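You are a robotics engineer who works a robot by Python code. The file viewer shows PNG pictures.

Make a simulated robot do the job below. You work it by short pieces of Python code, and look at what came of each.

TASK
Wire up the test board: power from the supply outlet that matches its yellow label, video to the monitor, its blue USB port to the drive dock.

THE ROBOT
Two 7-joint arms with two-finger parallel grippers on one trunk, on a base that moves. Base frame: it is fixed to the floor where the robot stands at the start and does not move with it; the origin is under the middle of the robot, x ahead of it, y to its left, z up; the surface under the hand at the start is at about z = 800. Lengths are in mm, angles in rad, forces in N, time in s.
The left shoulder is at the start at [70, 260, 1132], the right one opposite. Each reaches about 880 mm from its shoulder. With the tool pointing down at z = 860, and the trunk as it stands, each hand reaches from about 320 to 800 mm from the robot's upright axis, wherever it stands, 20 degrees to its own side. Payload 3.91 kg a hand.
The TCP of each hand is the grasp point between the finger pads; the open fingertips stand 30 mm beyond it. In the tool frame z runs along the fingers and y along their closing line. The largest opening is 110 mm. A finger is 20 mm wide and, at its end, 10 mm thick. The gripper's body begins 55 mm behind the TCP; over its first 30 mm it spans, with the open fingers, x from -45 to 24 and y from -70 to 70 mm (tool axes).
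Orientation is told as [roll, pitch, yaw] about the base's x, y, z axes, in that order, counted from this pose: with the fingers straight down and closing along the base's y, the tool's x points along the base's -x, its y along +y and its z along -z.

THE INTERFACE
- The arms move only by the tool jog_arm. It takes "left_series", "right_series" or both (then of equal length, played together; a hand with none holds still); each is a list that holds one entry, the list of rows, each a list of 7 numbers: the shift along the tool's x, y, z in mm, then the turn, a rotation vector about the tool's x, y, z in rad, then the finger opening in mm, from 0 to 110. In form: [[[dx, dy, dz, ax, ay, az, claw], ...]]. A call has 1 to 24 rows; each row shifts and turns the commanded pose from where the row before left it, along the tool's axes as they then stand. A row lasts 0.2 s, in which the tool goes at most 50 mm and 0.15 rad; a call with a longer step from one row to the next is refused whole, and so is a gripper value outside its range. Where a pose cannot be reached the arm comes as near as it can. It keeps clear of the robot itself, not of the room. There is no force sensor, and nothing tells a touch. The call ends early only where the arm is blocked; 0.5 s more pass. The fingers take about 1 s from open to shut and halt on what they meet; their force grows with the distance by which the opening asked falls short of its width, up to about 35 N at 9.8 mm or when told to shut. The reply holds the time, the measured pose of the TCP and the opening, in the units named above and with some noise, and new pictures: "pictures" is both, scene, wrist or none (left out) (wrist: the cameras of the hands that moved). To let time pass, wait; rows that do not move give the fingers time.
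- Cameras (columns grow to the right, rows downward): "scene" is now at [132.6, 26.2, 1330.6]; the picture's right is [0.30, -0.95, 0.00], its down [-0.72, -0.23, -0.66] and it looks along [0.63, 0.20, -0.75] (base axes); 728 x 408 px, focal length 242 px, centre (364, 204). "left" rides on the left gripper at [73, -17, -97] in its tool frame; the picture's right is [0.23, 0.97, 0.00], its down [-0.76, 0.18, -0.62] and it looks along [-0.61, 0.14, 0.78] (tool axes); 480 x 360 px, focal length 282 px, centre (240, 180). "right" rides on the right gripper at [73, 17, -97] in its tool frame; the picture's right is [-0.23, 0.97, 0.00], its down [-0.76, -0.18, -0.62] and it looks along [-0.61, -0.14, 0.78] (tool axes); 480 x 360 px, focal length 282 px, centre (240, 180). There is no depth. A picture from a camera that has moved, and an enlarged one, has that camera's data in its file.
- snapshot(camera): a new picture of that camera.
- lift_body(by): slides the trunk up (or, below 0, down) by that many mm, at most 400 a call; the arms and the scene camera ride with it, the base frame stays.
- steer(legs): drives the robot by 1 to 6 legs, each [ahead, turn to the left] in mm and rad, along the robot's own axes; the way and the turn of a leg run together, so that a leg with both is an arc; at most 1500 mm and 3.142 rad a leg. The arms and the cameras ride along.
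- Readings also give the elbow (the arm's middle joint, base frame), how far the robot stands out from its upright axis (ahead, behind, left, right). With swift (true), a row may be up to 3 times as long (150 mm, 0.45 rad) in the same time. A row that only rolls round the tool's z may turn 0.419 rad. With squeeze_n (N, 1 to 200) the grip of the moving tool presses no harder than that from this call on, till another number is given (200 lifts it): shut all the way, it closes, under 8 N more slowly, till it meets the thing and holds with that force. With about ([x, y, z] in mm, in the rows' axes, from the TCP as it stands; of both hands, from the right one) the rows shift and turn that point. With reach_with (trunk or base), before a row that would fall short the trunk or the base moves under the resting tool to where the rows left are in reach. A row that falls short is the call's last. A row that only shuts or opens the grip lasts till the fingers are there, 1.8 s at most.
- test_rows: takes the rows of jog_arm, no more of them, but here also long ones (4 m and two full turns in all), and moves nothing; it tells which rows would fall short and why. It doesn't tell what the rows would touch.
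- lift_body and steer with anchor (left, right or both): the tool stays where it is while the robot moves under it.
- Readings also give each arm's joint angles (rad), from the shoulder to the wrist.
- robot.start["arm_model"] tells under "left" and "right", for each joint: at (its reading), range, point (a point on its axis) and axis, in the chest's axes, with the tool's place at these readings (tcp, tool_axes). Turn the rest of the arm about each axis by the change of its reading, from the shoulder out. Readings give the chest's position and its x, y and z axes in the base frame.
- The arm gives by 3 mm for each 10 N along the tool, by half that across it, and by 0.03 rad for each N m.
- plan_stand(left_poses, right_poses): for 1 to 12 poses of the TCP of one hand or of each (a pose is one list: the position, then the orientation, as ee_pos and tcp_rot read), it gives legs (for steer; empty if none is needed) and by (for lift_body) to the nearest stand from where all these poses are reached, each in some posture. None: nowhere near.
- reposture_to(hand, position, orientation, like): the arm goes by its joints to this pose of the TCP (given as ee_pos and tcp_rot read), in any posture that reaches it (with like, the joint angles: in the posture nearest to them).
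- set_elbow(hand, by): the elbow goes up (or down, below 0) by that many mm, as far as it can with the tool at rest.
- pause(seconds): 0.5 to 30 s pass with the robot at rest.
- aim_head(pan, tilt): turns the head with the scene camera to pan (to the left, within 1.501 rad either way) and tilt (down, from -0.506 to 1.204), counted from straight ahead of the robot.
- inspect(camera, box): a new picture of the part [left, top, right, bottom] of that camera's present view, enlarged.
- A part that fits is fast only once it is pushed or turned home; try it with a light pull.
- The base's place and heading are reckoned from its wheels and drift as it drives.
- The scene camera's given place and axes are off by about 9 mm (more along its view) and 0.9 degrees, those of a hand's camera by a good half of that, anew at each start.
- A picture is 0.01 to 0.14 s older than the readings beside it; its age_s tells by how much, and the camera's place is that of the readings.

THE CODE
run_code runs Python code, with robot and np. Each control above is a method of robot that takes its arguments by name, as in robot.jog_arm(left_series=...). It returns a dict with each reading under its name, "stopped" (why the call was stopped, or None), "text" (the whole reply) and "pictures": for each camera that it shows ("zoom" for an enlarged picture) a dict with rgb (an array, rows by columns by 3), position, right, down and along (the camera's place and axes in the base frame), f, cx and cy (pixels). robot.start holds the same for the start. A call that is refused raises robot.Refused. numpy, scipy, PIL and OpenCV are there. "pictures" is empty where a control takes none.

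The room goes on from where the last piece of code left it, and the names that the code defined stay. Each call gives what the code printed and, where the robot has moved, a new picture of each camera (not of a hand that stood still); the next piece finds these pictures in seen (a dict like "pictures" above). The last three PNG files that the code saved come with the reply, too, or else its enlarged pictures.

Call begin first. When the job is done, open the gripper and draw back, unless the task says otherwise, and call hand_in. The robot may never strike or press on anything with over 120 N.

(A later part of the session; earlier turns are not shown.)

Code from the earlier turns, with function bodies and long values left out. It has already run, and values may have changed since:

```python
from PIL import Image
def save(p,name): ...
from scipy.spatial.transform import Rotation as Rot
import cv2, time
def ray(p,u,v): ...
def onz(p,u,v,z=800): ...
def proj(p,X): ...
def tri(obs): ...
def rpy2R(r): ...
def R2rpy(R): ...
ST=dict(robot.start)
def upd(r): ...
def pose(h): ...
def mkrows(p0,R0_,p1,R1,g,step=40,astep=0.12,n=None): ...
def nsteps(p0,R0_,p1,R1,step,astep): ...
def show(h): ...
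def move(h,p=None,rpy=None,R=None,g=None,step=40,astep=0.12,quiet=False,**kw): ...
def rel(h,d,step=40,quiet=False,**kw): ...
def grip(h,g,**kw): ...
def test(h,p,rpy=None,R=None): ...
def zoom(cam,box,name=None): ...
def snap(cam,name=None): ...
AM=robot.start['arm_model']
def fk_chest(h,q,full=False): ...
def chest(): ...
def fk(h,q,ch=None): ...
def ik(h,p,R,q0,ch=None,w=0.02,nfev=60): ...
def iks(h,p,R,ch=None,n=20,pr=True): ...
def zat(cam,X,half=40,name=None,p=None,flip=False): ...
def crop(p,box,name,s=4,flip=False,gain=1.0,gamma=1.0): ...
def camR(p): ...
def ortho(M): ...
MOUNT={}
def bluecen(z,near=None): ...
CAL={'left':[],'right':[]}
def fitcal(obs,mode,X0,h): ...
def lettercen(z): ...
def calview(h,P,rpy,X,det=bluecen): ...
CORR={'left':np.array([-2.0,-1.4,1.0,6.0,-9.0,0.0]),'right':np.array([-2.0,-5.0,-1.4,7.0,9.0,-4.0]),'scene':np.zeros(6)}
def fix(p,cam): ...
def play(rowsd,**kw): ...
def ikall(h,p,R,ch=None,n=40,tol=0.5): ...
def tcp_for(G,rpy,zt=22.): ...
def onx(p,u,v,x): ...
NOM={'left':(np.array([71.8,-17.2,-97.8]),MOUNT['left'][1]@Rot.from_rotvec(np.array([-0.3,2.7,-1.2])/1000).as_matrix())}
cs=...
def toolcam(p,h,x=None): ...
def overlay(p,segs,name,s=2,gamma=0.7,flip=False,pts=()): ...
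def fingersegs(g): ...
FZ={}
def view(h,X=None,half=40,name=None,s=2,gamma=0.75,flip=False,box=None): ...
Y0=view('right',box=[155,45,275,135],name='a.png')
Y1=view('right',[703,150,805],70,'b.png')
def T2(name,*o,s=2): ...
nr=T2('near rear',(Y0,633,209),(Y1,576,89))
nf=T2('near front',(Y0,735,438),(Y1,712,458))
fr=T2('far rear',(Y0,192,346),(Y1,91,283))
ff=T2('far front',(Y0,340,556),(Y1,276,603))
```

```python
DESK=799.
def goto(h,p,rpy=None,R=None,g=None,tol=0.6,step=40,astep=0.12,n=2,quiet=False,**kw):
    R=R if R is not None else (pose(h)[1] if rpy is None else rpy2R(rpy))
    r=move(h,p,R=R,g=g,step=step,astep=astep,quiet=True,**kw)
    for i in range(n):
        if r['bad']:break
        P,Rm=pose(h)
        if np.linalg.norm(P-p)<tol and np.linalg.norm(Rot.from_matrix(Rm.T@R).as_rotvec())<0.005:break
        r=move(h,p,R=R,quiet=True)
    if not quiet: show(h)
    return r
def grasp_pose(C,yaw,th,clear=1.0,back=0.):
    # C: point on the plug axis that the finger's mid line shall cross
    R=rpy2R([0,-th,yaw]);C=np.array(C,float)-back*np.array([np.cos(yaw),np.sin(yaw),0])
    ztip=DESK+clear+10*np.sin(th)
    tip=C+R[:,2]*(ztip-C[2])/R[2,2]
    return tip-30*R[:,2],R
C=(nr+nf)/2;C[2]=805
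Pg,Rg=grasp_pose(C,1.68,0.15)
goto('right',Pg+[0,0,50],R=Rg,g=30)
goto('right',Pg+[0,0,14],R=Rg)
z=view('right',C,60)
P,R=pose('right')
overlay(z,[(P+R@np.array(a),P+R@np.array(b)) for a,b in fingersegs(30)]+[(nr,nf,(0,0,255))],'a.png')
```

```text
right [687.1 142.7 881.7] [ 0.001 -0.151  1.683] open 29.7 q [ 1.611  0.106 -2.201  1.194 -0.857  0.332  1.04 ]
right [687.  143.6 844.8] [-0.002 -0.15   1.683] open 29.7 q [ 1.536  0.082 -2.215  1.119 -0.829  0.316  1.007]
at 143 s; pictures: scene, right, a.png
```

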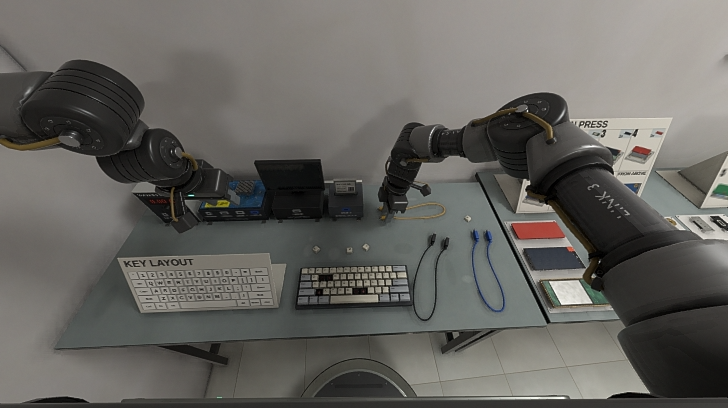

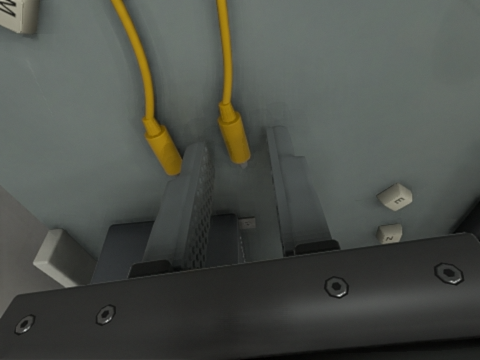

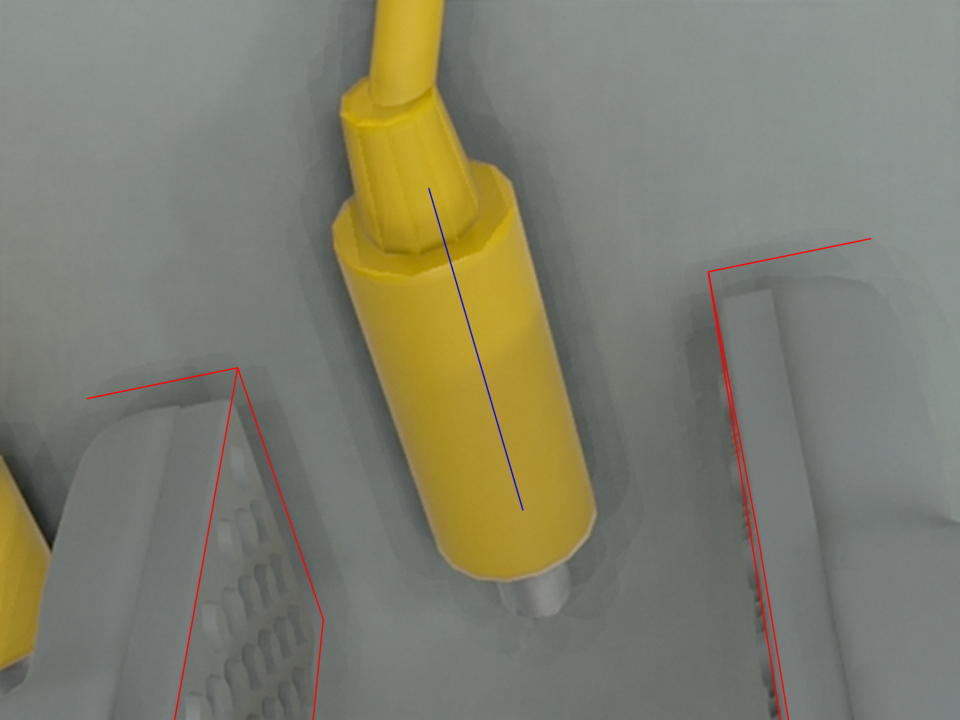

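```python
def fixavg(p,h,w=0.5):
    P,R=pose(h);c,Rc=NOM[h]
    c2=P+R@c;R2=R@Rc;R1=ortho(camR(p))
    q=dict(p);q['position']=p['position']*(1-w)+c2*w
    Rm=R1@Rot.from_rotvec(w*Rot.from_matrix(R1.T@R2).as_rotvec()).as_matrix()
    q['right'],q['down'],q['along']=Rm.T
    Rt=Rm@Rc.T;q['tcp']=(q['position']-Rt@c,Rt)
    return fix(q,h)
def view(h,X=None,half=40,name=None,s=2,gamma=0.75,flip=False,box=None):
    f=(lambda p:fixavg(p,h,0.6)) if h!='scene' else (lambda p:fix(p,h))
    if box is not None: z=f(zoom(h,box))
    else:
        p=f(snap(h))
        z=p if X is None else f(zat(h,X,half,None,p))
    z['h']=h
    if name: overlay(z,[],name,s,gamma,flip)
    return z
goto('right',Pg,R=Rg,step=10)
grip('right',0)
z=view('right',box=[180,100,300,190],name='a.png')
rel('right',[0,0,25],step=15)
z=view('right',box=[180,100,300,190],name='b.png')
```

```text
right [687.1 144.1 832.2] [ 0.    -0.15   1.671] open 29.7 q [ 1.506  0.075 -2.218  1.089 -0.82   0.309  1.   ]
right [687.2 144.1 832.2] [ 0.    -0.15   1.671] open 10.5 q [ 1.506  0.075 -2.22   1.087 -0.82   0.309  1.   ]
right [685.9 142.8 857.1] [ 0.    -0.15   1.671] open 10.5 q [ 1.553  0.099 -2.192  1.15  -0.853  0.304  1.019]
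at 146 s; pictures: scene, right, a.png, b.png
```

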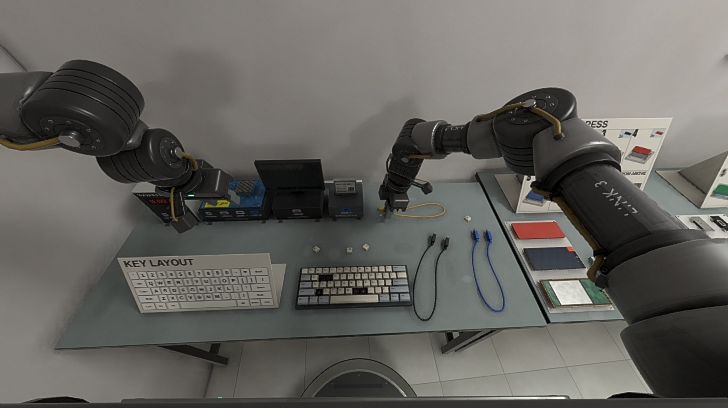

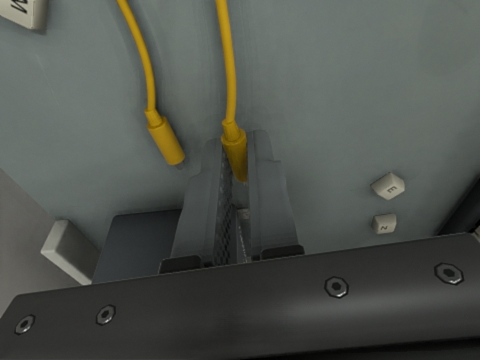

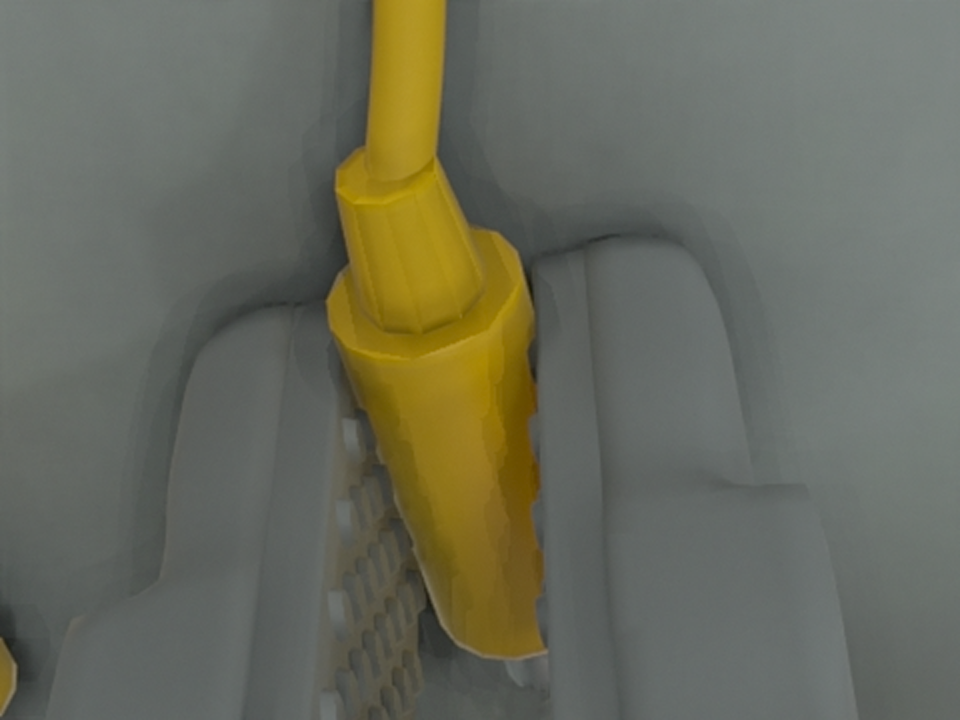

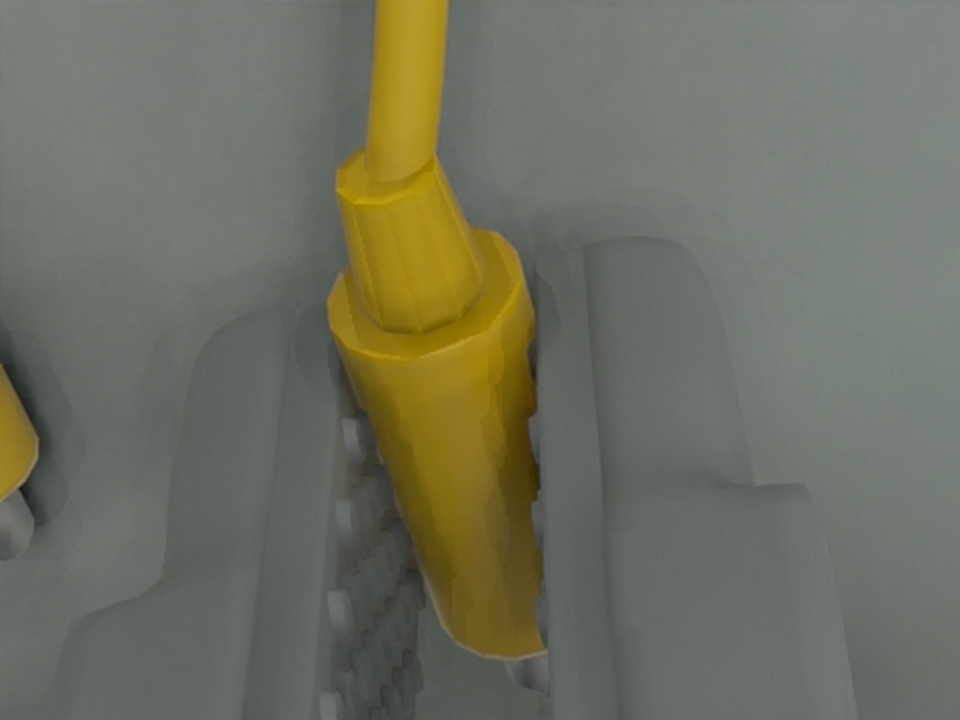

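```python
move('right',[650,125,880],[0,-0.15,1.0],step=15,astep=0.08)
move('right',[615,120,870],[0,-0.15,0.25],step=15,astep=0.08)
z=zoom('scene',[310,170,490,271],'a.png')
```

```text
right [650.5 125.8 878.6] [-0.002 -0.152  1.005] open 10.5 q [ 1.522  0.269 -1.984  1.459 -0.991 -0.026  1.728]
right [614.  120.9 870.6] [ 0.001 -0.143  0.245] open 10.5 q [ 1.47   0.291 -1.899  1.621 -1.141 -0.237  2.597]
at 151 s; pictures: scene, right, a.png
```

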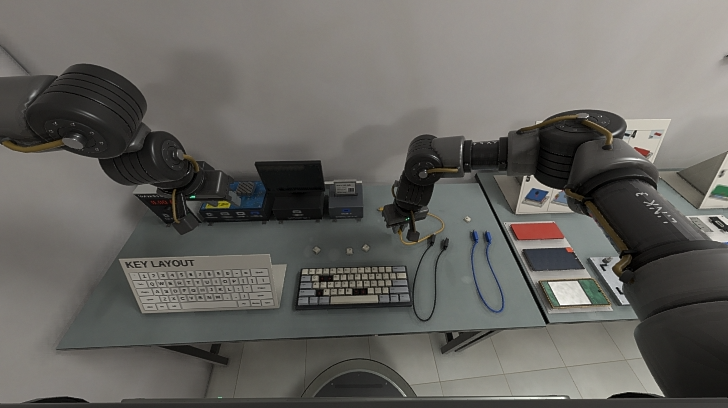

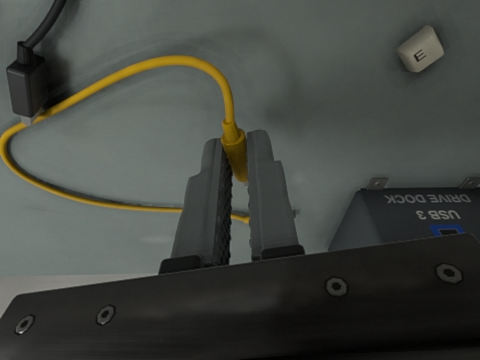

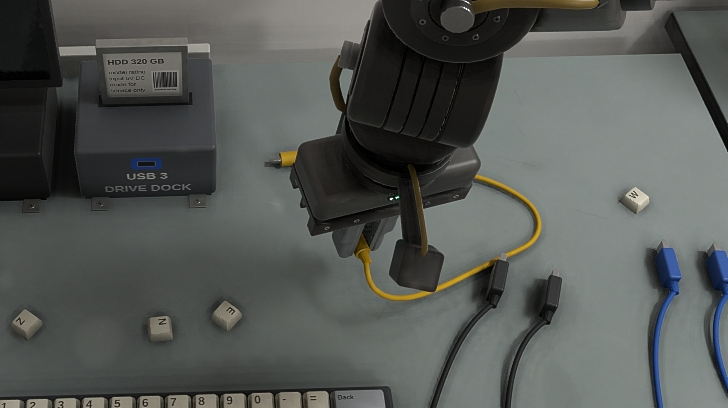

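```python
Pg,Rg=grasp_pose([630,140,805],0.25,0.15)
move('right',Pg+[0,0,20],R=Rg,step=15)
goto('right',Pg+[0,0,0.7],R=Rg,step=10)
grip('right',16)
z=view('right',box=[150,60,330,195],name='a.png')
grip('right',30)
rel('right',[0,0,40],step=15)
z=view('right',name='b.png')
```

```text
right [627.4 138.1 850.6] [-0.001 -0.153  0.25 ] open 10.5 q [ 1.429  0.232 -1.909  1.511 -1.108 -0.244  2.55 ]
right [625.5 139.5 831.8] [-0.001 -0.159  0.245] open 10.5 q [ 1.391  0.222 -1.918  1.477 -1.082 -0.269  2.527]
right [625.6 139.8 831.8] [-0.001 -0.159  0.245] open 16.3 q [ 1.391  0.22  -1.916  1.475 -1.082 -0.269  2.525]
right [625.7 139.8 831.6] [-0.001 -0.159  0.245] open 30.5 q [ 1.391  0.22  -1.916  1.473 -1.08  -0.267  2.525]
right [625.  140.8 870.5] [-0.001 -0.159  0.245] open 30.5 q [ 1.463  0.234 -1.894  1.55  -1.14  -0.234  2.59 ]
at 156 s; pictures: scene, right, a.png, b.png
```

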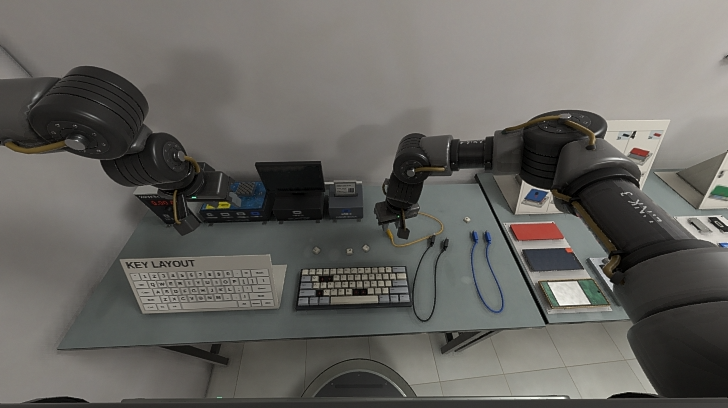

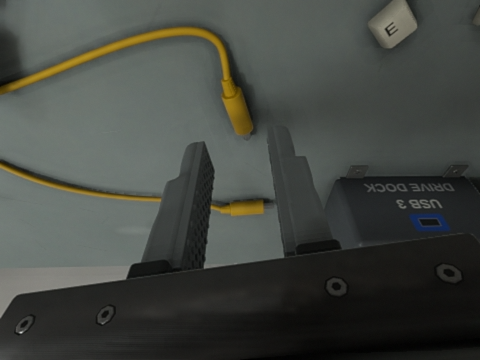

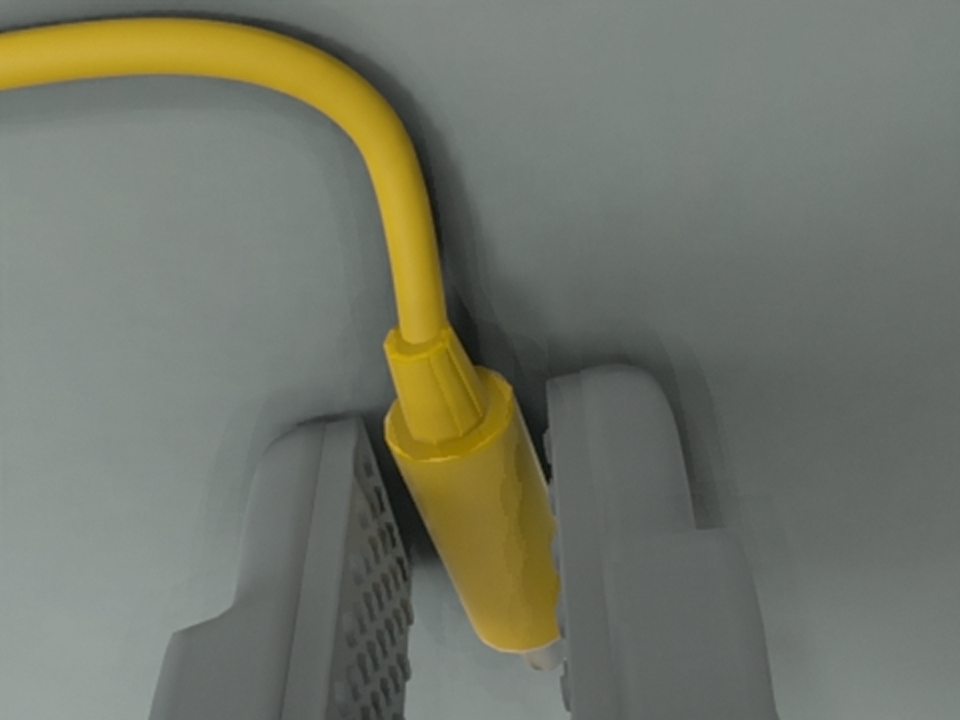

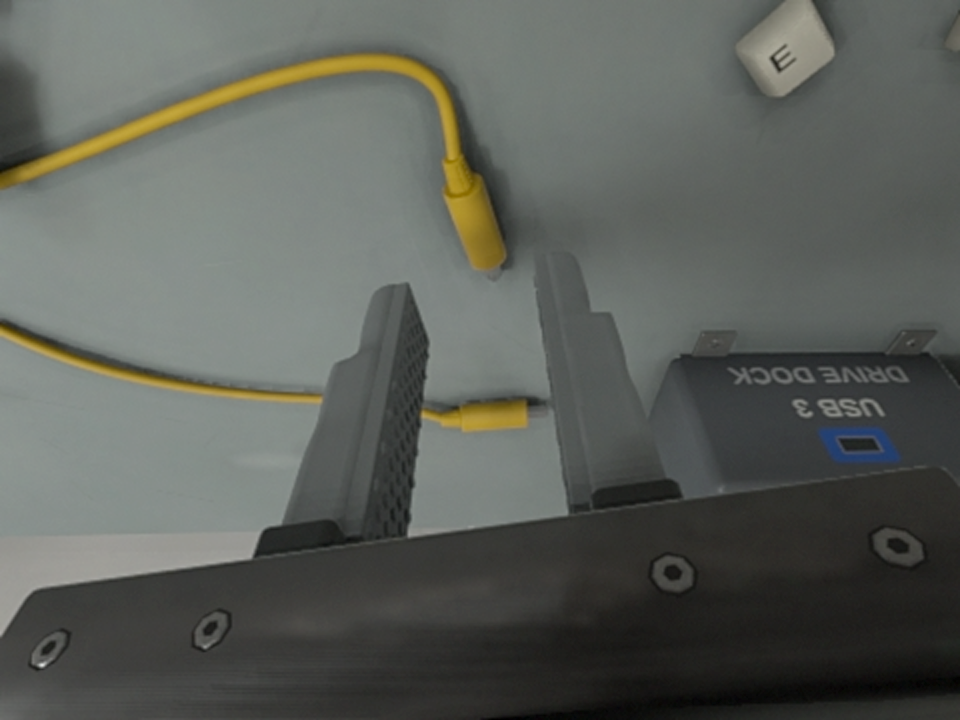

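```python
z=view('right',box=[200,60,290,150],name='a.png');Y2=z
move('right',[600,-150,960],[0,-0.3,0.4])
Pg,Rg=grasp_pose([630,143,805],0.4,0.37,0.7)
iks('left',Pg,Rg);iks('left',Pg+[0,0,100],Rg)
move('left',[590,400,1020],[0,-0.4,0.0])
test('left',Pg+[0,0,60],R=Rg)
```

```text
right [ 603.7 -147.   963.6] [ 0.003 -0.297  0.398] open 30.5 q [ 1.682  1.03  -1.923  1.857 -1.03  -0.124  1.93 ]
   [ 0.643 -0.293 -0.938  1.116 -0.107 -1.655  1.48 ] margin 0.11 elbow [391. 375. 994.]
   [ 0.739 -0.301 -1.     1.311  0.295 -1.921  1.133] margin 0.09 elbow [ 414.  370. 1017.]
!!! None ['left hand out of reach, approached as far as the arm can: row 1 (row 1: joint 5, 7 at its end (1 is at the shoulder); short by 35.0 mm and 0.017 rad)']
left [ 581.   539.9 1049.6] [ 0.    -0.398 -0.029] open 39.7 q [ 1.754  0.862 -1.689  2.306 -1.457 -0.293  3.012]
left hand would fall short: row 1, 2, 3, 4, 5, 6 (row 1: joint 5, 7 at its end (1 is at the shoulder); short by 67.0 mm and 0.07 rad; the last pose is in reach with the trunk moved by -50.0 mm; with reach_with the robot looks for a place from which the rows are in reach)
at 160 s; pictures: scene, right, left, a.png
```

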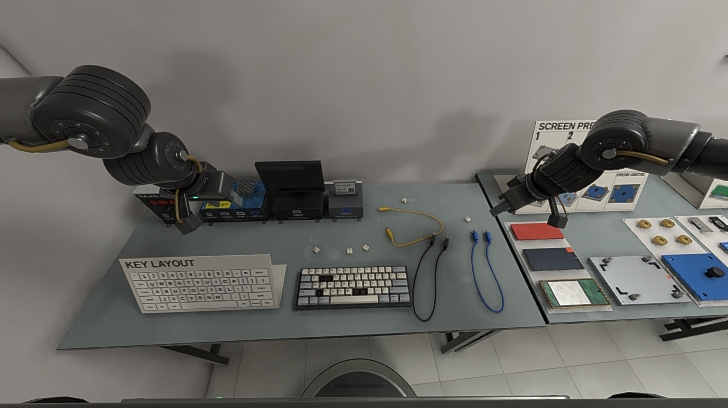

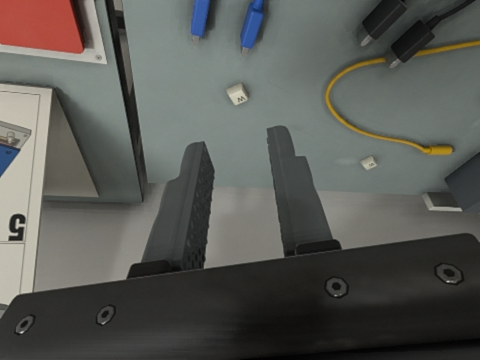

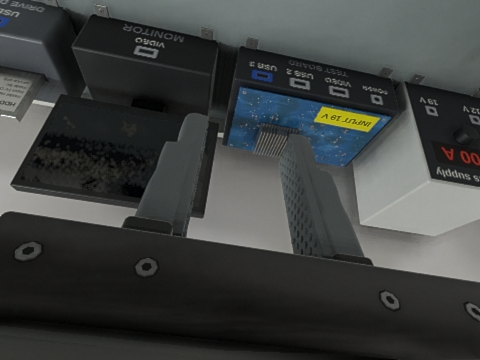

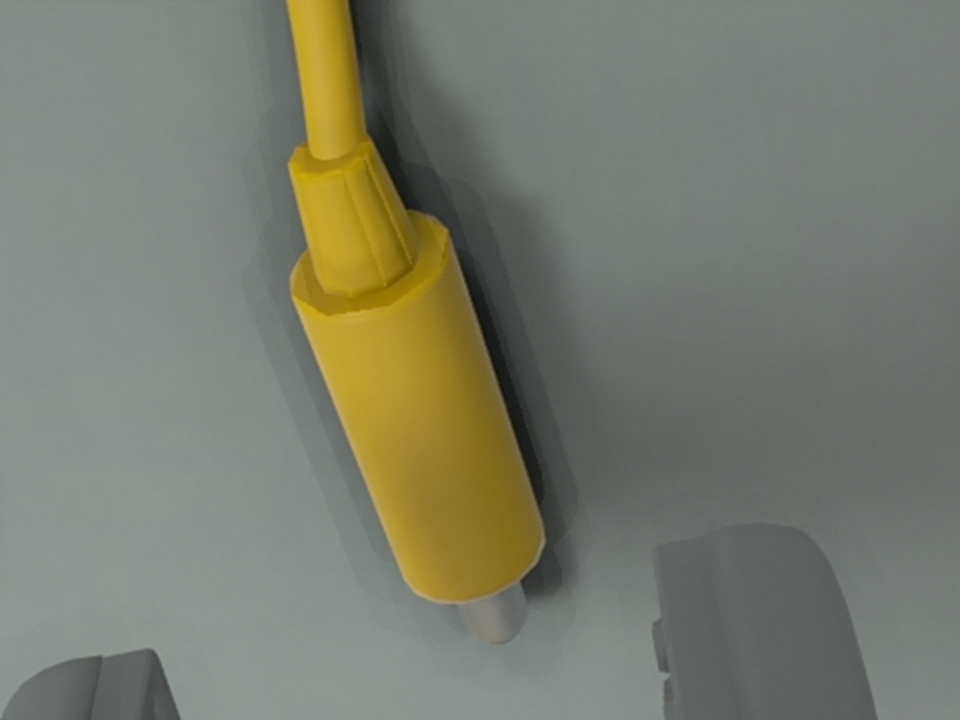

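```python
sr=onz(Y2,369/2,263/2,805);sf=onz(Y2,474/2,556/2,805);print(sr,sf,np.linalg.norm(sf-sr),np.arctan2(*(sf-sr)[[1,0]]))
r=upd(robot.lift_body(by=90,anchor='both'));print(r['stopped'],ST['chest position']);show('left')
move('left',[620,420,960],[0,-0.4,0.0])
Pg,Rg=grasp_pose((sr+sf)/2,0.4,0.37,0.7)
test('left',Pg+[0,0,60],R=Rg)
```

```text
[616.563 138.163 805.   ] [642.417 146.748 805.   ] 27.24260262213966 0.32060544449149303
None [89.4, 259.1, 1356.9]
left [ 581.1  540.  1049.2] [ 0.    -0.398 -0.029] open 39.7 q [ 1.525  0.859 -1.749  2.211 -1.319 -0.536  2.887]
left [618.1 420.4 960.6] [ 0.    -0.402  0.   ] open 39.7 q [ 1.368  0.471 -1.82   1.864 -1.215 -0.665  2.946]
left hand would fall short: row 1, 2, 3, 4 (row 1: joint 5, 7 at its end (1 is at the shoulder); short by 12.0 mm and 0.017 rad; the last pose is in reach with the trunk moved by -150.0 mm; with reach_with the robot looks for a place from which the rows are in reach)
at 164 s; pictures: scene, left
```

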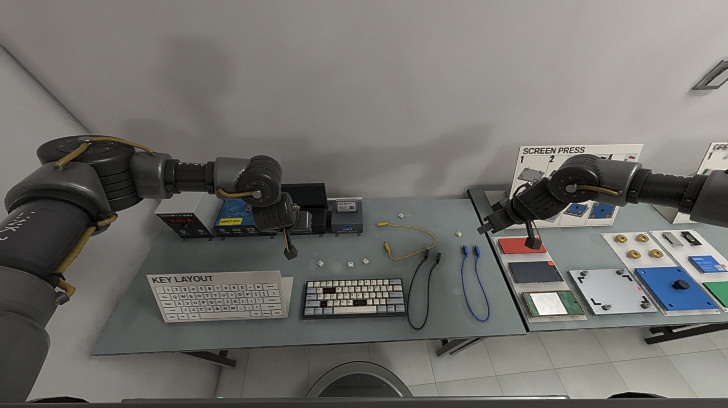

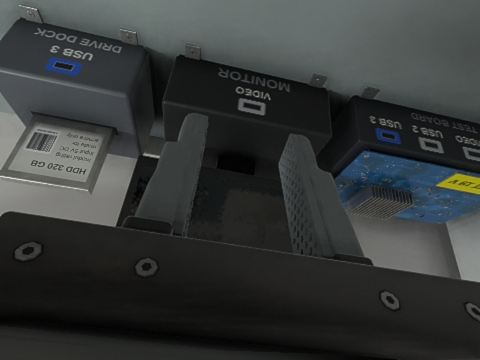

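```python
def ikfree(h,pc,Rc,q,it=20):
    for k in range(it):
        pp,RR,pts,axs=fk_chest(h,q,True)
        e=np.r_[(pc-pp)/300,Rot.from_matrix(Rc@RR.T).as_rotvec()]
        J=np.vstack([np.cross(axs,pp-pts).T/300,axs.T])
        if np.abs(e).max()<1e-4: return q,J,pts,True
        dq=J.T@np.linalg.solve(J@J.T+1e-4*np.eye(6),e);s=np.abs(dq).max()
        q=q+dq*min(1,0.4/s)
    return q,J,pts,False
def sweep(h,p,R,ch=None,pr=True,seed=None):
    c,C=ch or chest();pc=C.T@(np.array(p)-c);Rc=C.T@R;rg=np.array(AM[h]['range'])
    q=ik(h,p,R,np.array([0.8,0.4,-1.1,1.5,-0.8,-1.0,1.8]) if seed is None else seed,ch,w=0.001)[0]
    q,J,pts,ok=ikfree(h,pc,Rc,q)
    if not ok:
        if pr:print('   unreachable')
        return []
    out=[]
    for sg in(1,-1):
        qq=q.copy();JJ=J;prev=None;lst=[]
        for k in range(70):
            n=np.linalg.svd(JJ)[2][-1]
            n=n*(sg*np.sign(n[2]) if prev is None else np.sign(n@prev));prev=n
            qq,JJ,pts,ok=ikfree(h,pc,Rc,qq+0.09*n)
            if not ok:break
            qw=qq.copy();qw[6]=(qw[6]+np.pi)%(2*np.pi)-np.pi
            lst.append((qw,np.minimum(qw-rg[:,0],rg[:,1]-qw).min(),c+C@pts[3]))
        out=lst[::-1] if sg==1 else out+lst
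    segs=[];cur=[]
    for o in out:
        if o[1]>0.03:cur.append(o)
        elif cur:segs.append(cur);cur=[]
    if cur:segs.append(cur)
    if pr: print('   ',' | '.join('q3 %.2f..%.2f q7 %.1f..%.1f m%.2f'%(s[0][0][2],s[-1][0][2],s[0][0][6],s[-1][0][6],max(o[1] for o in s)) for s in segs))
    return segs
def CH(x,y,z,hd): return np.array([x,y,z*1.]),Rot.from_euler('z',hd).as_matrix()
for zc,hd in ((1290,-0.04),(1360,-0.04),(1420,-0.04),(1360,-0.25)):
    print('trunk',zc,hd)
    for P,yaw in (([618,139,832],0.32),([618,200,900],0.2),([630,300,950],0.1),([630,420,980],0),([630,550,980],0),([630,700,980],0),([640,776,980],0),([660,776,870],0)):
        print(P,end='');sweep('left',P,rpy2R([0,-0.37,yaw]),CH(90,259,zc,hd))
```

```text
trunk 1290 -0.04
[618, 139, 832]    q3 -1.46..-1.05 q7 2.9..0.7 m0.13
[618, 200, 900]    q3 -0.31..-1.37 q7 2.0..0.2 m0.20
[630, 300, 950]    q3 -0.31..-0.95 q7 1.0..0.5 m0.06
[630, 420, 980]    
[630, 550, 980]    q3 -1.50..-2.53 q7 2.7..2.9 m0.27
[630, 700, 980]    q3 -0.89..-2.48 q7 2.1..2.3 m0.49
[640, 776, 980]    q3 -0.64..-2.52 q7 1.8..2.1 m0.53
[660, 776, 870]    q3 0.50..0.92 q7 -1.9..0.5 m0.38 | q3 0.10..-2.51 q7 1.2..2.1 m0.74
trunk 1360 -0.04
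[618, 139, 832]    q3 -0.98..-1.32 q7 1.0..2.4 m0.10
[618, 200, 900]    q3 -2.38..-2.11 q7 -2.8..-3.0 m0.11 | q3 -1.54..-0.92 q7 3.0..-0.1 m0.28
[630, 300, 950]    q3 -0.09..-1.23 q7 1.6..-0.0 m0.25
[630, 420, 980]    q3 -1.57..-1.88 q7 2.9..3.0 m0.10
[630, 550, 980]    q3 -1.14..-2.53 q7 2.5..2.8 m0.40
[630, 700, 980]    q3 -0.48..-2.49 q7 1.9..2.3 m0.62
[640, 776, 980]    q3 -0.22..-2.52 q7 1.6..2.1 m0.67
[660, 776, 870]    q3 1.58..-2.49 q7 -2.5..2.1 m0.84
trunk 1420 -0.04
[618, 139, 832]    
[618, 200, 900]    q3 -0.78..-1.84 q7 0.1..2.9 m0.29 | q3 -2.35..-2.41 q7 -3.0..-2.9 m0.04
[630, 300, 950]    q3 -0.78..-0.65 q7 -0.5..2.2 m0.43 | q3 -1.14..-1.75 q7 2.6..2.9 m0.16 | q3 -2.39..-2.50 q7 -3.0..-2.9 m0.07
[630, 420, 980]    q3 -1.22..-2.24 q7 2.6..3.0 m0.27
[630, 550, 980]    q3 -0.76..-2.50 q7 2.2..2.7 m0.54
[630, 700, 980]    q3 -0.10..-2.50 q7 1.5..2.3 m0.75
[640, 776, 980]    q3 0.59..0.94 q7 -2.0..0.5 m0.40 | q3 0.24..-2.49 q7 1.1..2.1 m0.78
[660, 776, 870]    q3 2.12..-2.48 q7 -2.7..2.2 m0.94
trunk 1360 -0.25
[618, 139, 832]    q3 -2.51..-1.99 q7 -2.6..-3.0 m0.16 | q3 -1.47..-0.69 q7 3.0..0.2 m0.33
[618, 200, 900]    q3 -0.35..-1.25 q7 2.2..0.2 m0.30
[630, 300, 950]    q3 0.22..-1.32 q7 1.4..0.2 m0.18
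[630, 420, 980]    
[630, 550, 980]    q3 -0.95..-2.53 q7 2.6..2.7 m0.36
[630, 700, 980]    q3 0.12..-2.52 q7 1.9..2.2 m0.61
[640, 776, 980]    q3 0.34..-2.52 q7 1.6..1.9 m0.74
[660, 776, 870]    q3 1.20..-2.48 q7 -2.2..2.1 m0.99
at 164 s; pictures: none, as the robot has not moved
```

```python
Cf=(fr+ff)/2;Cf[2]=805
Pg,Rg=grasp_pose(Cf,1.72,0.2)
for zc in (1200,1230,1260):
    print(zc,'grasp',end='');sweep('right',Pg,Rg,CH(90,259,zc,-0.04))
    print(zc,'above',end='');sweep('right',Pg+[0,0,60],Rg,CH(90,259,zc,-0.04))
    print(zc,'now',end='');sweep('right',*pose('right'),CH(90,259,zc,-0.04))
    for P in ([620,700,1020],[640,620,1000]):
        print(zc,P,end='');sweep('left',P,rpy2R([0,-0.37,0]),CH(90,259,zc,-0.04))
```

```text
1200 grasp    q3 -0.19..0.14 q7 -2.1..-0.3 m0.18 | q3 -1.32..-2.52 q7 0.3..1.2 m0.44
1200 above    q3 -1.58..-2.49 q7 0.5..1.2 m0.46
1200 now    q3 -1.38..-2.52 q7 1.9..2.1 m0.43
1200 [620, 700, 1020]    q3 -1.64..-2.52 q7 2.4..2.4 m0.31
1200 [640, 620, 1000]    q3 -1.61..-2.53 q7 2.6..2.7 m0.35
1230 grasp    q3 -0.16..-2.53 q7 -2.4..1.1 m0.41
1230 above    q3 -0.08..0.38 q7 -1.8..-1.0 m0.06 | q3 -1.44..-2.53 q7 0.4..1.2 m0.46
1230 now    q3 -1.28..-2.49 q7 1.9..2.1 m0.46
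1230 [620, 700, 1020]    q3 -1.50..-2.53 q7 2.3..2.4 m0.33
1230 [640, 620, 1000]    q3 -1.55..-2.48 q7 2.6..2.7 m0.39
1260 grasp    q3 -1.94..-2.49 q7 0.2..1.1 m0.37
1260 above    q3 -0.19..0.14 q7 -2.1..-0.3 m0.18 | q3 -1.32..-2.52 q7 0.3..1.2 m0.44
1260 now    q3 -1.14..-2.49 q7 1.9..2.1 m0.48
1260 [620, 700, 1020]    q3 -1.32..-2.49 q7 2.3..2.4 m0.38
1260 [640, 620, 1000]    q3 -1.42..-2.50 q7 2.5..2.6 m0.40
at 164 s; pictures: none, as the robot has not moved
```

```python
move('left',[610,560,1010],[0,-0.37,0]);move('left',[610,660,1020],[0,-0.37,0]);print(ST['stands out'],ST['left_elbow'])
r=upd(robot.lift_body(by=-120,anchor='both'));print(r['stopped'],ST['chest position'],ST['stands out'])
move('right',[660,20,940],[0,-0.2,1.2])
goto('right',Pg+[0,0,45],R=Rg,g=28)
Y3=view('right',Cf,50,'a.png')
```

```text
left [ 612.7  563.  1009.6] [ 0.002 -0.369 -0.004] open 39.7 q [ 1.429  0.878 -1.765  1.995 -1.154 -0.538  2.641]
left [ 611.1  659.7 1016.3] [ 0.002 -0.368 -0.006] open 39.7 q [ 1.412  1.119 -1.721  1.932 -1.049 -0.431  2.321]
[560.0, 284.0, 660.0, 636.0] [368.2, 834.9, 1327.8]
None [90.0, 259.2, 1244.8] [560.0, 284.0, 662.0, 647.0]
right [659.   19.8 938.3] [-0.001 -0.199  1.203] open 30.5 q [ 1.669  0.552 -1.934  1.58  -1.061  0.12   1.375]
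right [727.2 146.6 876.4] [ 0.002 -0.198  1.724] open 27.7 q [ 1.543  0.042 -2.101  0.876 -0.984  0.456  0.775]
at 175 s; pictures: scene, right, left, a.png
```

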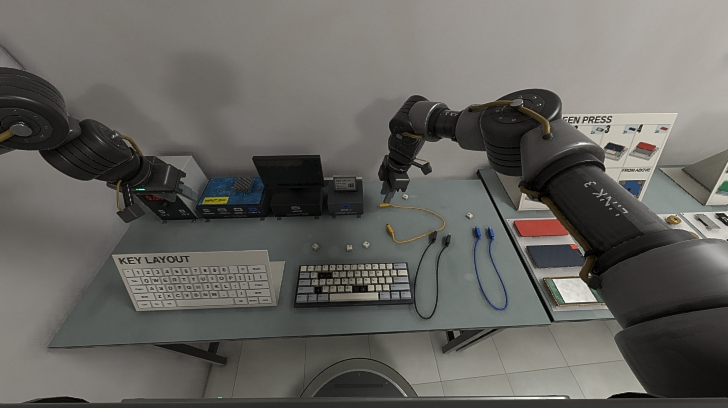

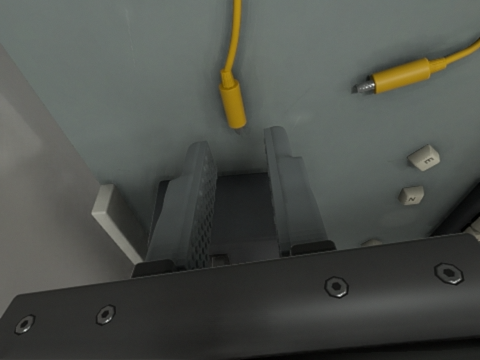

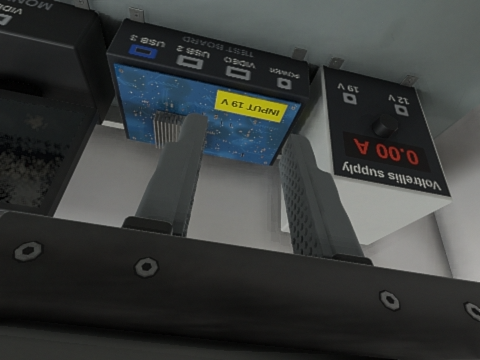

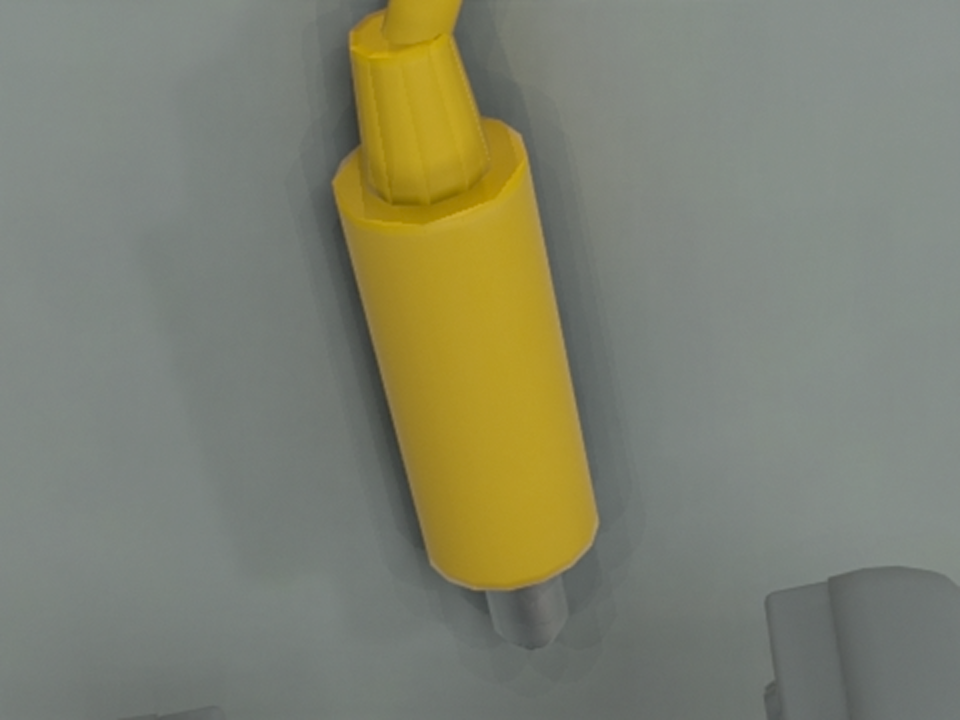

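```python
def plugax(p,a,b,z,s=2):
    A=onz(p,a[0]/s,a[1]/s,z);B=onz(p,b[0]/s,b[1]/s,z);yaw=np.arctan2(*(B-A)[[1,0]])
    print('centre',(A+B)/2,'len %.1f yaw %.3f'%(np.linalg.norm(B-A),yaw));return (A+B)/2,yaw
C,yaw=plugax(Y3,(431,172),(514,541),805)
Pg,Rg=grasp_pose(C,yaw,0.2)
goto('right',Pg+[0,0,12],R=Rg,step=20);goto('right',Pg,R=Rg,step=10)
grip('right',0)
move('right',Pg+[-8,-5,60],R=Rg,step=15)
z=view('right',name='a.png')
move('right',[690,70,960],[0,-0.2,1.3],step=20,astep=0.08)
z=zoom('scene',[330,160,510,261],'b.png')
```

```text
centre [728.225 152.501 805.   ] len 28.5 yaw 1.680
right [731.6 146.4 843.6] [ 0.003 -0.201  1.679] open 27.7 q [ 1.471  0.002 -2.122  0.764 -0.955  0.463  0.775]
right [727.9 146.6 830.6] [ 0.003 -0.202  1.677] open 27.5 q [ 1.482  0.009 -2.178  0.803 -0.892  0.482  0.831]
right [727.9 145.5 831. ] [ 0.001 -0.199  1.678] open 10.2 q [ 1.482  0.01  -2.178  0.806 -0.892  0.478  0.831]
right [720.  141.8 889.3] [ 0.002 -0.2    1.687] open 10.2 q [ 1.597  0.093 -2.094  1.002 -0.974  0.429  0.873]
right [689.8  69.9 961.5] [ 0.001 -0.2    1.301] open 10.2 q [ 1.707  0.391 -1.932  1.417 -1.087  0.229  1.3  ]
at 184 s; pictures: scene, right, a.png, b.png
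```

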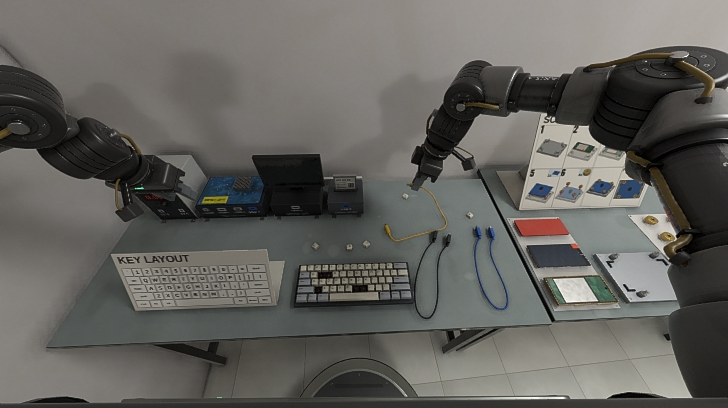

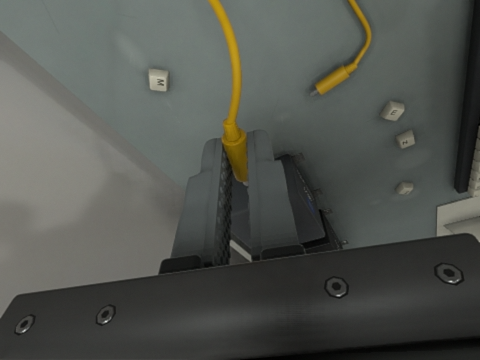

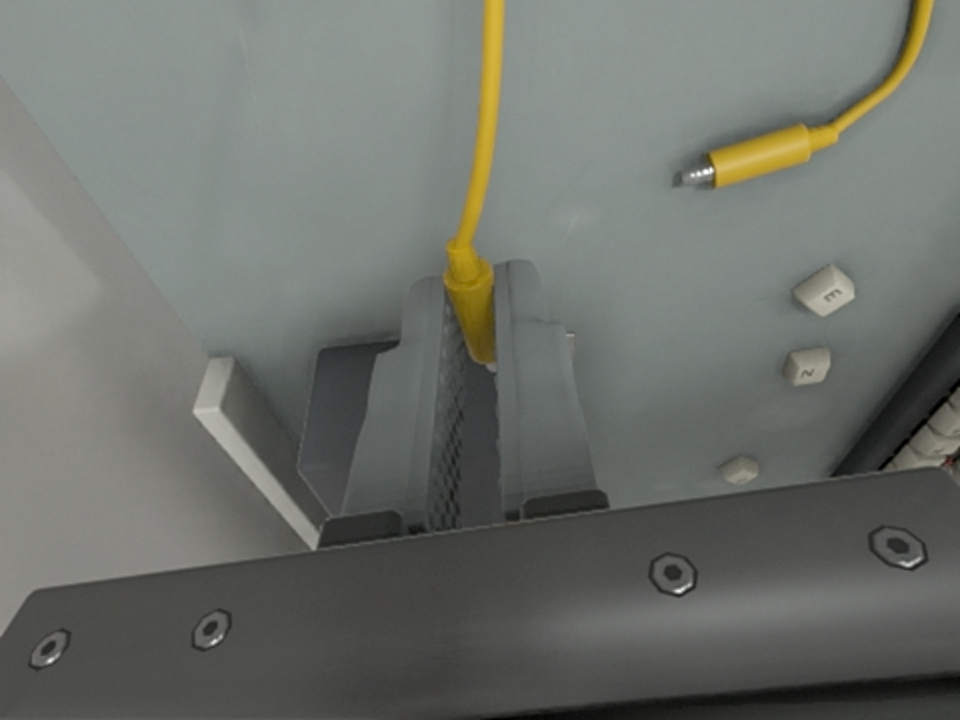

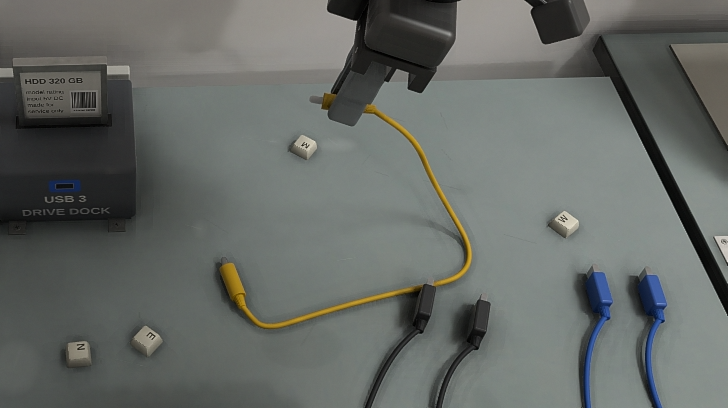

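```python
move('right',[715,40,1010],[0,-0.2,1.2],step=15,astep=0.08)
z=zoom('scene',[330,150,510,251],'a.png')
move('right',[715,30,1050],[0,-0.2,1.1],step=15,astep=0.08)
z=zoom('scene',[330,150,510,251],'b.png')
```

```text
right [ 716.5   39.6 1009.5] [ 0.003 -0.203  1.194] open 10.2 q [ 1.778  0.407 -1.918  1.309 -1.162  0.316  1.292]
right [ 712.2   29.8 1050.8] [-0.007 -0.198  1.104] open 10.2 q [ 1.843  0.433 -1.88   1.346 -1.236  0.321  1.381]
at 186 s; pictures: scene, right, a.png, b.png
```

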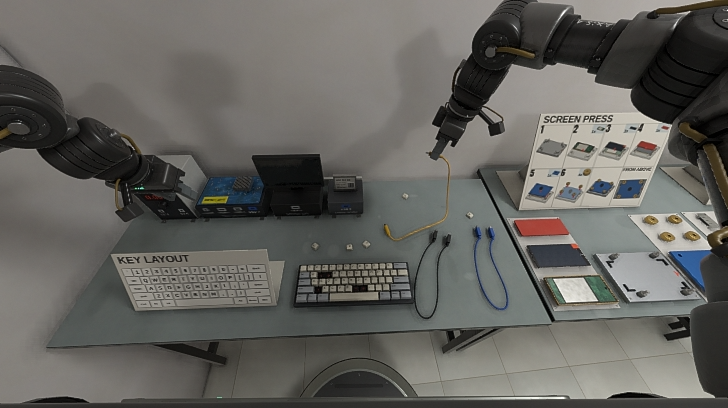

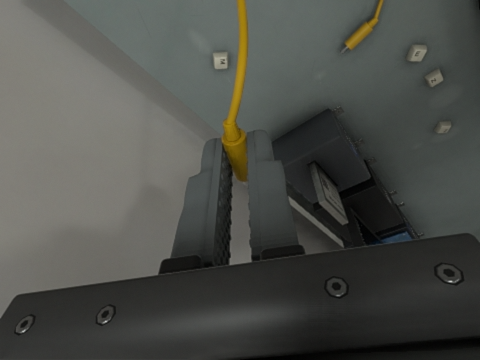

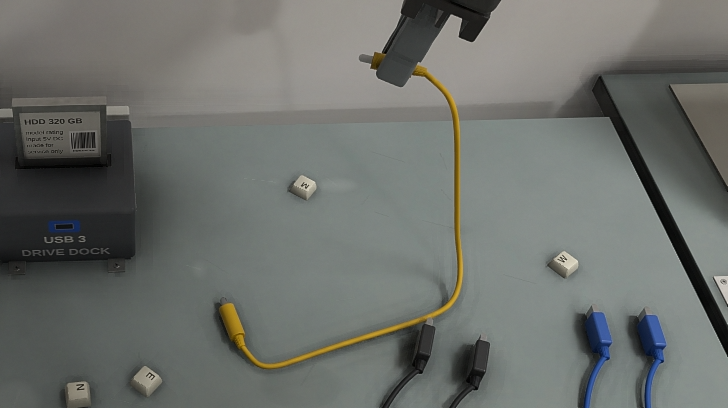

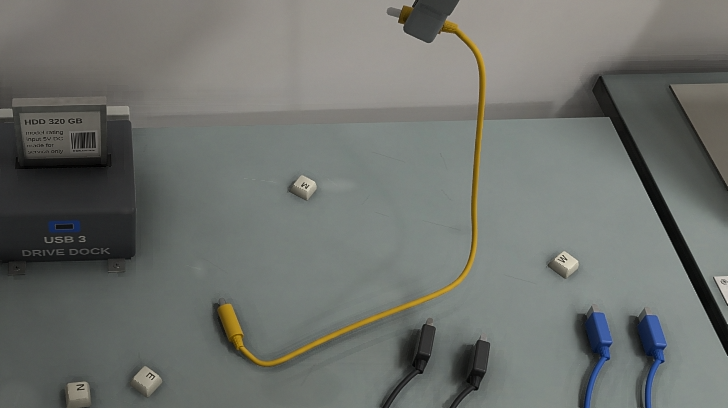

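```python
move('right',[680,-70,1020],[0,-0.2,0.7],step=15,astep=0.08)
r=upd(robot.lift_body(by=100,anchor='right'));print(r['stopped'],ST['chest position']);show('left')
r=upd(robot.steer(legs=[[0,-0.2]],anchor='right'));print(r['stopped'],ST['robot x, y, heading']);show('left');show('right')
Pg,Rg=grasp_pose((sr+sf)/2,0.35,0.37,0.7)
segs=sweep('left',Pg+[0,0,0],Rg);segs=sweep('left',Pg+[0,30,90],Rg)
for o in segs[-1][::3]:print(o)
```

```text
right [ 681.4  -69.7 1020. ] [ 0.003 -0.203  0.7  ] open 10.2 q [ 1.796  0.696 -1.854  1.538 -1.234  0.155  1.696]
None [88.8, 258.6, 1342.7]
left [ 610.   659.4 1116.4] [ 0.002 -0.369 -0.004] open 39.7 q [ 1.703  1.138 -1.649  2.046 -1.363 -0.229  2.491]
None [87.8, 256.1, -0.24]
left [ 683.3  546.8 1116.5] [-0.004 -0.368 -0.2  ] open 39.7 q [ 1.674  1.141 -1.641  2.039 -1.349 -0.246  2.485]
right [ 681.6  -71.5 1021.3] [ 0.001 -0.2    0.691] open 10.2 q [ 1.585  0.335 -1.904  1.173 -1.068  0.15   1.524]
    q3 -2.49..-1.98 q7 -2.6..-2.9 m0.14 | q3 -1.40..-0.73 q7 2.9..0.3 m0.32
    q3 -0.26..-1.39 q7 2.3..0.4 m0.19
(array([ 0.527, -0.262, -0.264,  1.279, -1.427, -1.957,  2.314]), np.float64(0.039174301404140355), array([ 397.381,  342.837, 1053.171]))
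(array([ 0.511, -0.214, -0.353,  1.341, -1.231, -1.906,  2.182]), np.float64(0.10142732624583939), array([ 397.518,  357.926, 1046.013]))
(array([ 0.499, -0.172, -0.435,  1.393, -1.028, -1.871,  2.044]), np.float64(0.13634566415270943), array([ 397.68 ,  371.63 , 1040.308]))
(array([ 0.492, -0.133, -0.515,  1.434, -0.821, -1.847,  1.904]), np.float64(0.16042697916511983), array([ 398.574,  383.978, 1036.184]))
(array([ 0.491, -0.098, -0.595,  1.466, -0.61 , -1.83 ,  1.764]), np.float64(0.1768704669659662), array([ 400.592,  394.814, 1033.7  ]))
(array([ 0.496, -0.067, -0.677,  1.487, -0.397, -1.82 ,  1.625]), np.float64(0.187477692357358), array([ 403.896,  403.877, 1032.853]))
(array([ 0.508, -0.041, -0.759,  1.5  , -0.182, -1.814,  1.487]), np.float64(0.19325582361945237), array([ 408.474,  410.883, 1033.587]))
(array([ 0.526, -0.021, -0.843,  1.503,  0.033, -1.812,  1.35 ]), np.float64(0.19470760148890576), array([ 414.187,  415.574, 1035.811]))
(array([ 0.559, -0.003, -0.954,  1.493,  0.319, -1.817,  1.167]), np.float64(0.1900768193453708), array([ 423.159,  417.916, 1040.899]))
(array([ 0.588,  0.002, -1.037,  1.475,  0.533, -1.826,  1.029]), np.float64(0.1812974551953639), array([ 430.542,  416.641, 1046.166]))
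(array([ 0.622, -0.   , -1.117,  1.447,  0.745, -1.84 ,  0.889]), np.float64(0.16711325904171725), array([ 438.18 ,  412.827, 1052.588]))
(array([ 0.659, -0.008, -1.196,  1.41 ,  0.954, -1.861,  0.749]), np.float64(0.14603228106009958), array([ 445.872,  406.669, 1060.143]))
(array([ 0.699, -0.022, -1.275,  1.362,  1.159, -1.892,  0.609]), np.float64(0.11539495529030286), array([ 453.555,  398.505, 1068.912]))
(array([ 0.743, -0.041, -1.357,  1.303,  1.359, -1.937,  0.474]), np.float64(0.07039992676681694), array([ 461.404,  388.84 , 1079.149]))
at 193 s; pictures: scene, right, left
```

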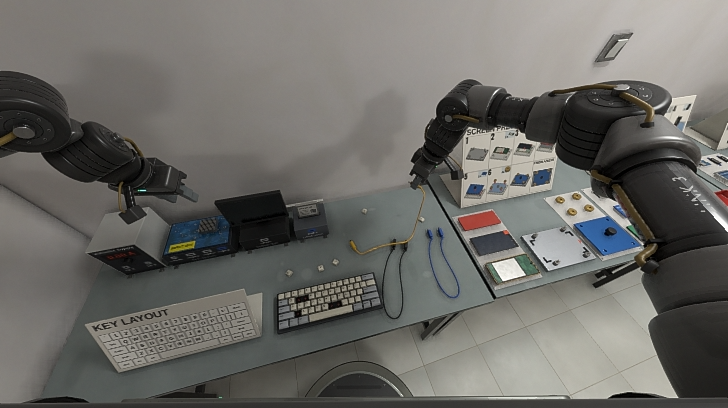

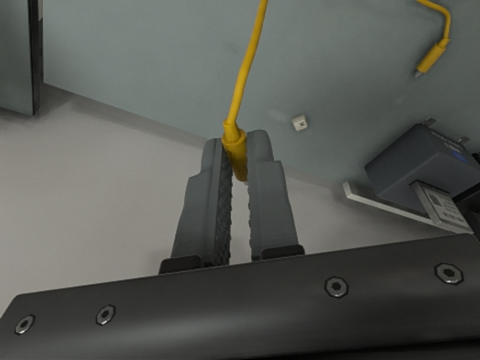

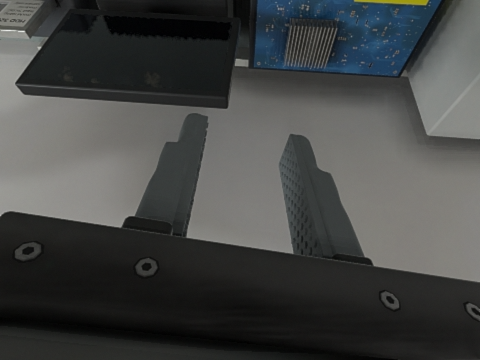

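```python
def jpath(h,q1,n=8):
    q0=np.array(ST[h+'_joint angles']);c,C=chest()
    for s in np.linspace(0,1,n+1):
        p,R,pts,axs=fk_chest(h,q0+(q1-q0)*s,True)
        print('%.2f tip'%s,(c+C@(p+30*R[:,2])).round(),'cam',(c+C@(p+R@[100,0,-110])).round(),'wrist',(c+C@pts[5]).round(),'elbow',(c+C@pts[3]).round())
Pt=[610,280,1010];Rt=rpy2R([0,-0.8,0.0])
segs=sweep('left',Pt,Rt)
q1=max(sum(segs,[]),key=lambda o:o[1]-0.2*abs(o[0][4]))[0];print(q1)
jpath('left',q1)
```

```text
q3 -0.24..-2.36 q7 1.8..1.1 m0.21
[ 0.67   0.48  -1.226  2.126 -0.025 -1.801  1.457]
0.00 tip [ 693.  544. 1090.] cam [ 552.  573. 1185.] wrist [ 615.  561. 1295.] elbow [ 479.  773. 1369.]
0.12 tip [ 722.  478. 1078.] cam [ 574.  532. 1147.] wrist [ 615.  515. 1267.] elbow [ 502.  750. 1347.]
0.25 tip [ 737.  413. 1070.] cam [ 586.  485. 1113.] wrist [ 607.  470. 1238.] elbow [ 520.  726. 1318.]
0.38 tip [ 740.  356. 1066.] cam [ 589.  436. 1084.] wrist [ 592.  427. 1212.] elbow [ 531.  702. 1284.]
0.50 tip [ 734.  312. 1062.] cam [ 581.  389. 1061.] wrist [ 572.  388. 1189.] elbow [ 536.  678. 1246.]
0.62 tip [ 722.  284. 1056.] cam [ 563.  350. 1044.] wrist [ 548.  353. 1171.] elbow [ 532.  654. 1206.]
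0.75 tip [ 702.  271. 1042.] cam [ 537.  319. 1030.] wrist [ 522.  323. 1158.] elbow [ 521.  631. 1164.]
0.88 tip [ 673.  272. 1020.] cam [ 503.  296. 1021.] wrist [ 497.  299. 1148.] elbow [ 502.  608. 1123.]
1.00 tip [632. 280. 989.] cam [ 461.  280. 1015.] wrist [ 474.  280. 1142.] elbow [ 474.  586. 1085.]
at 193 s; pictures: none, as the robot has not moved
```

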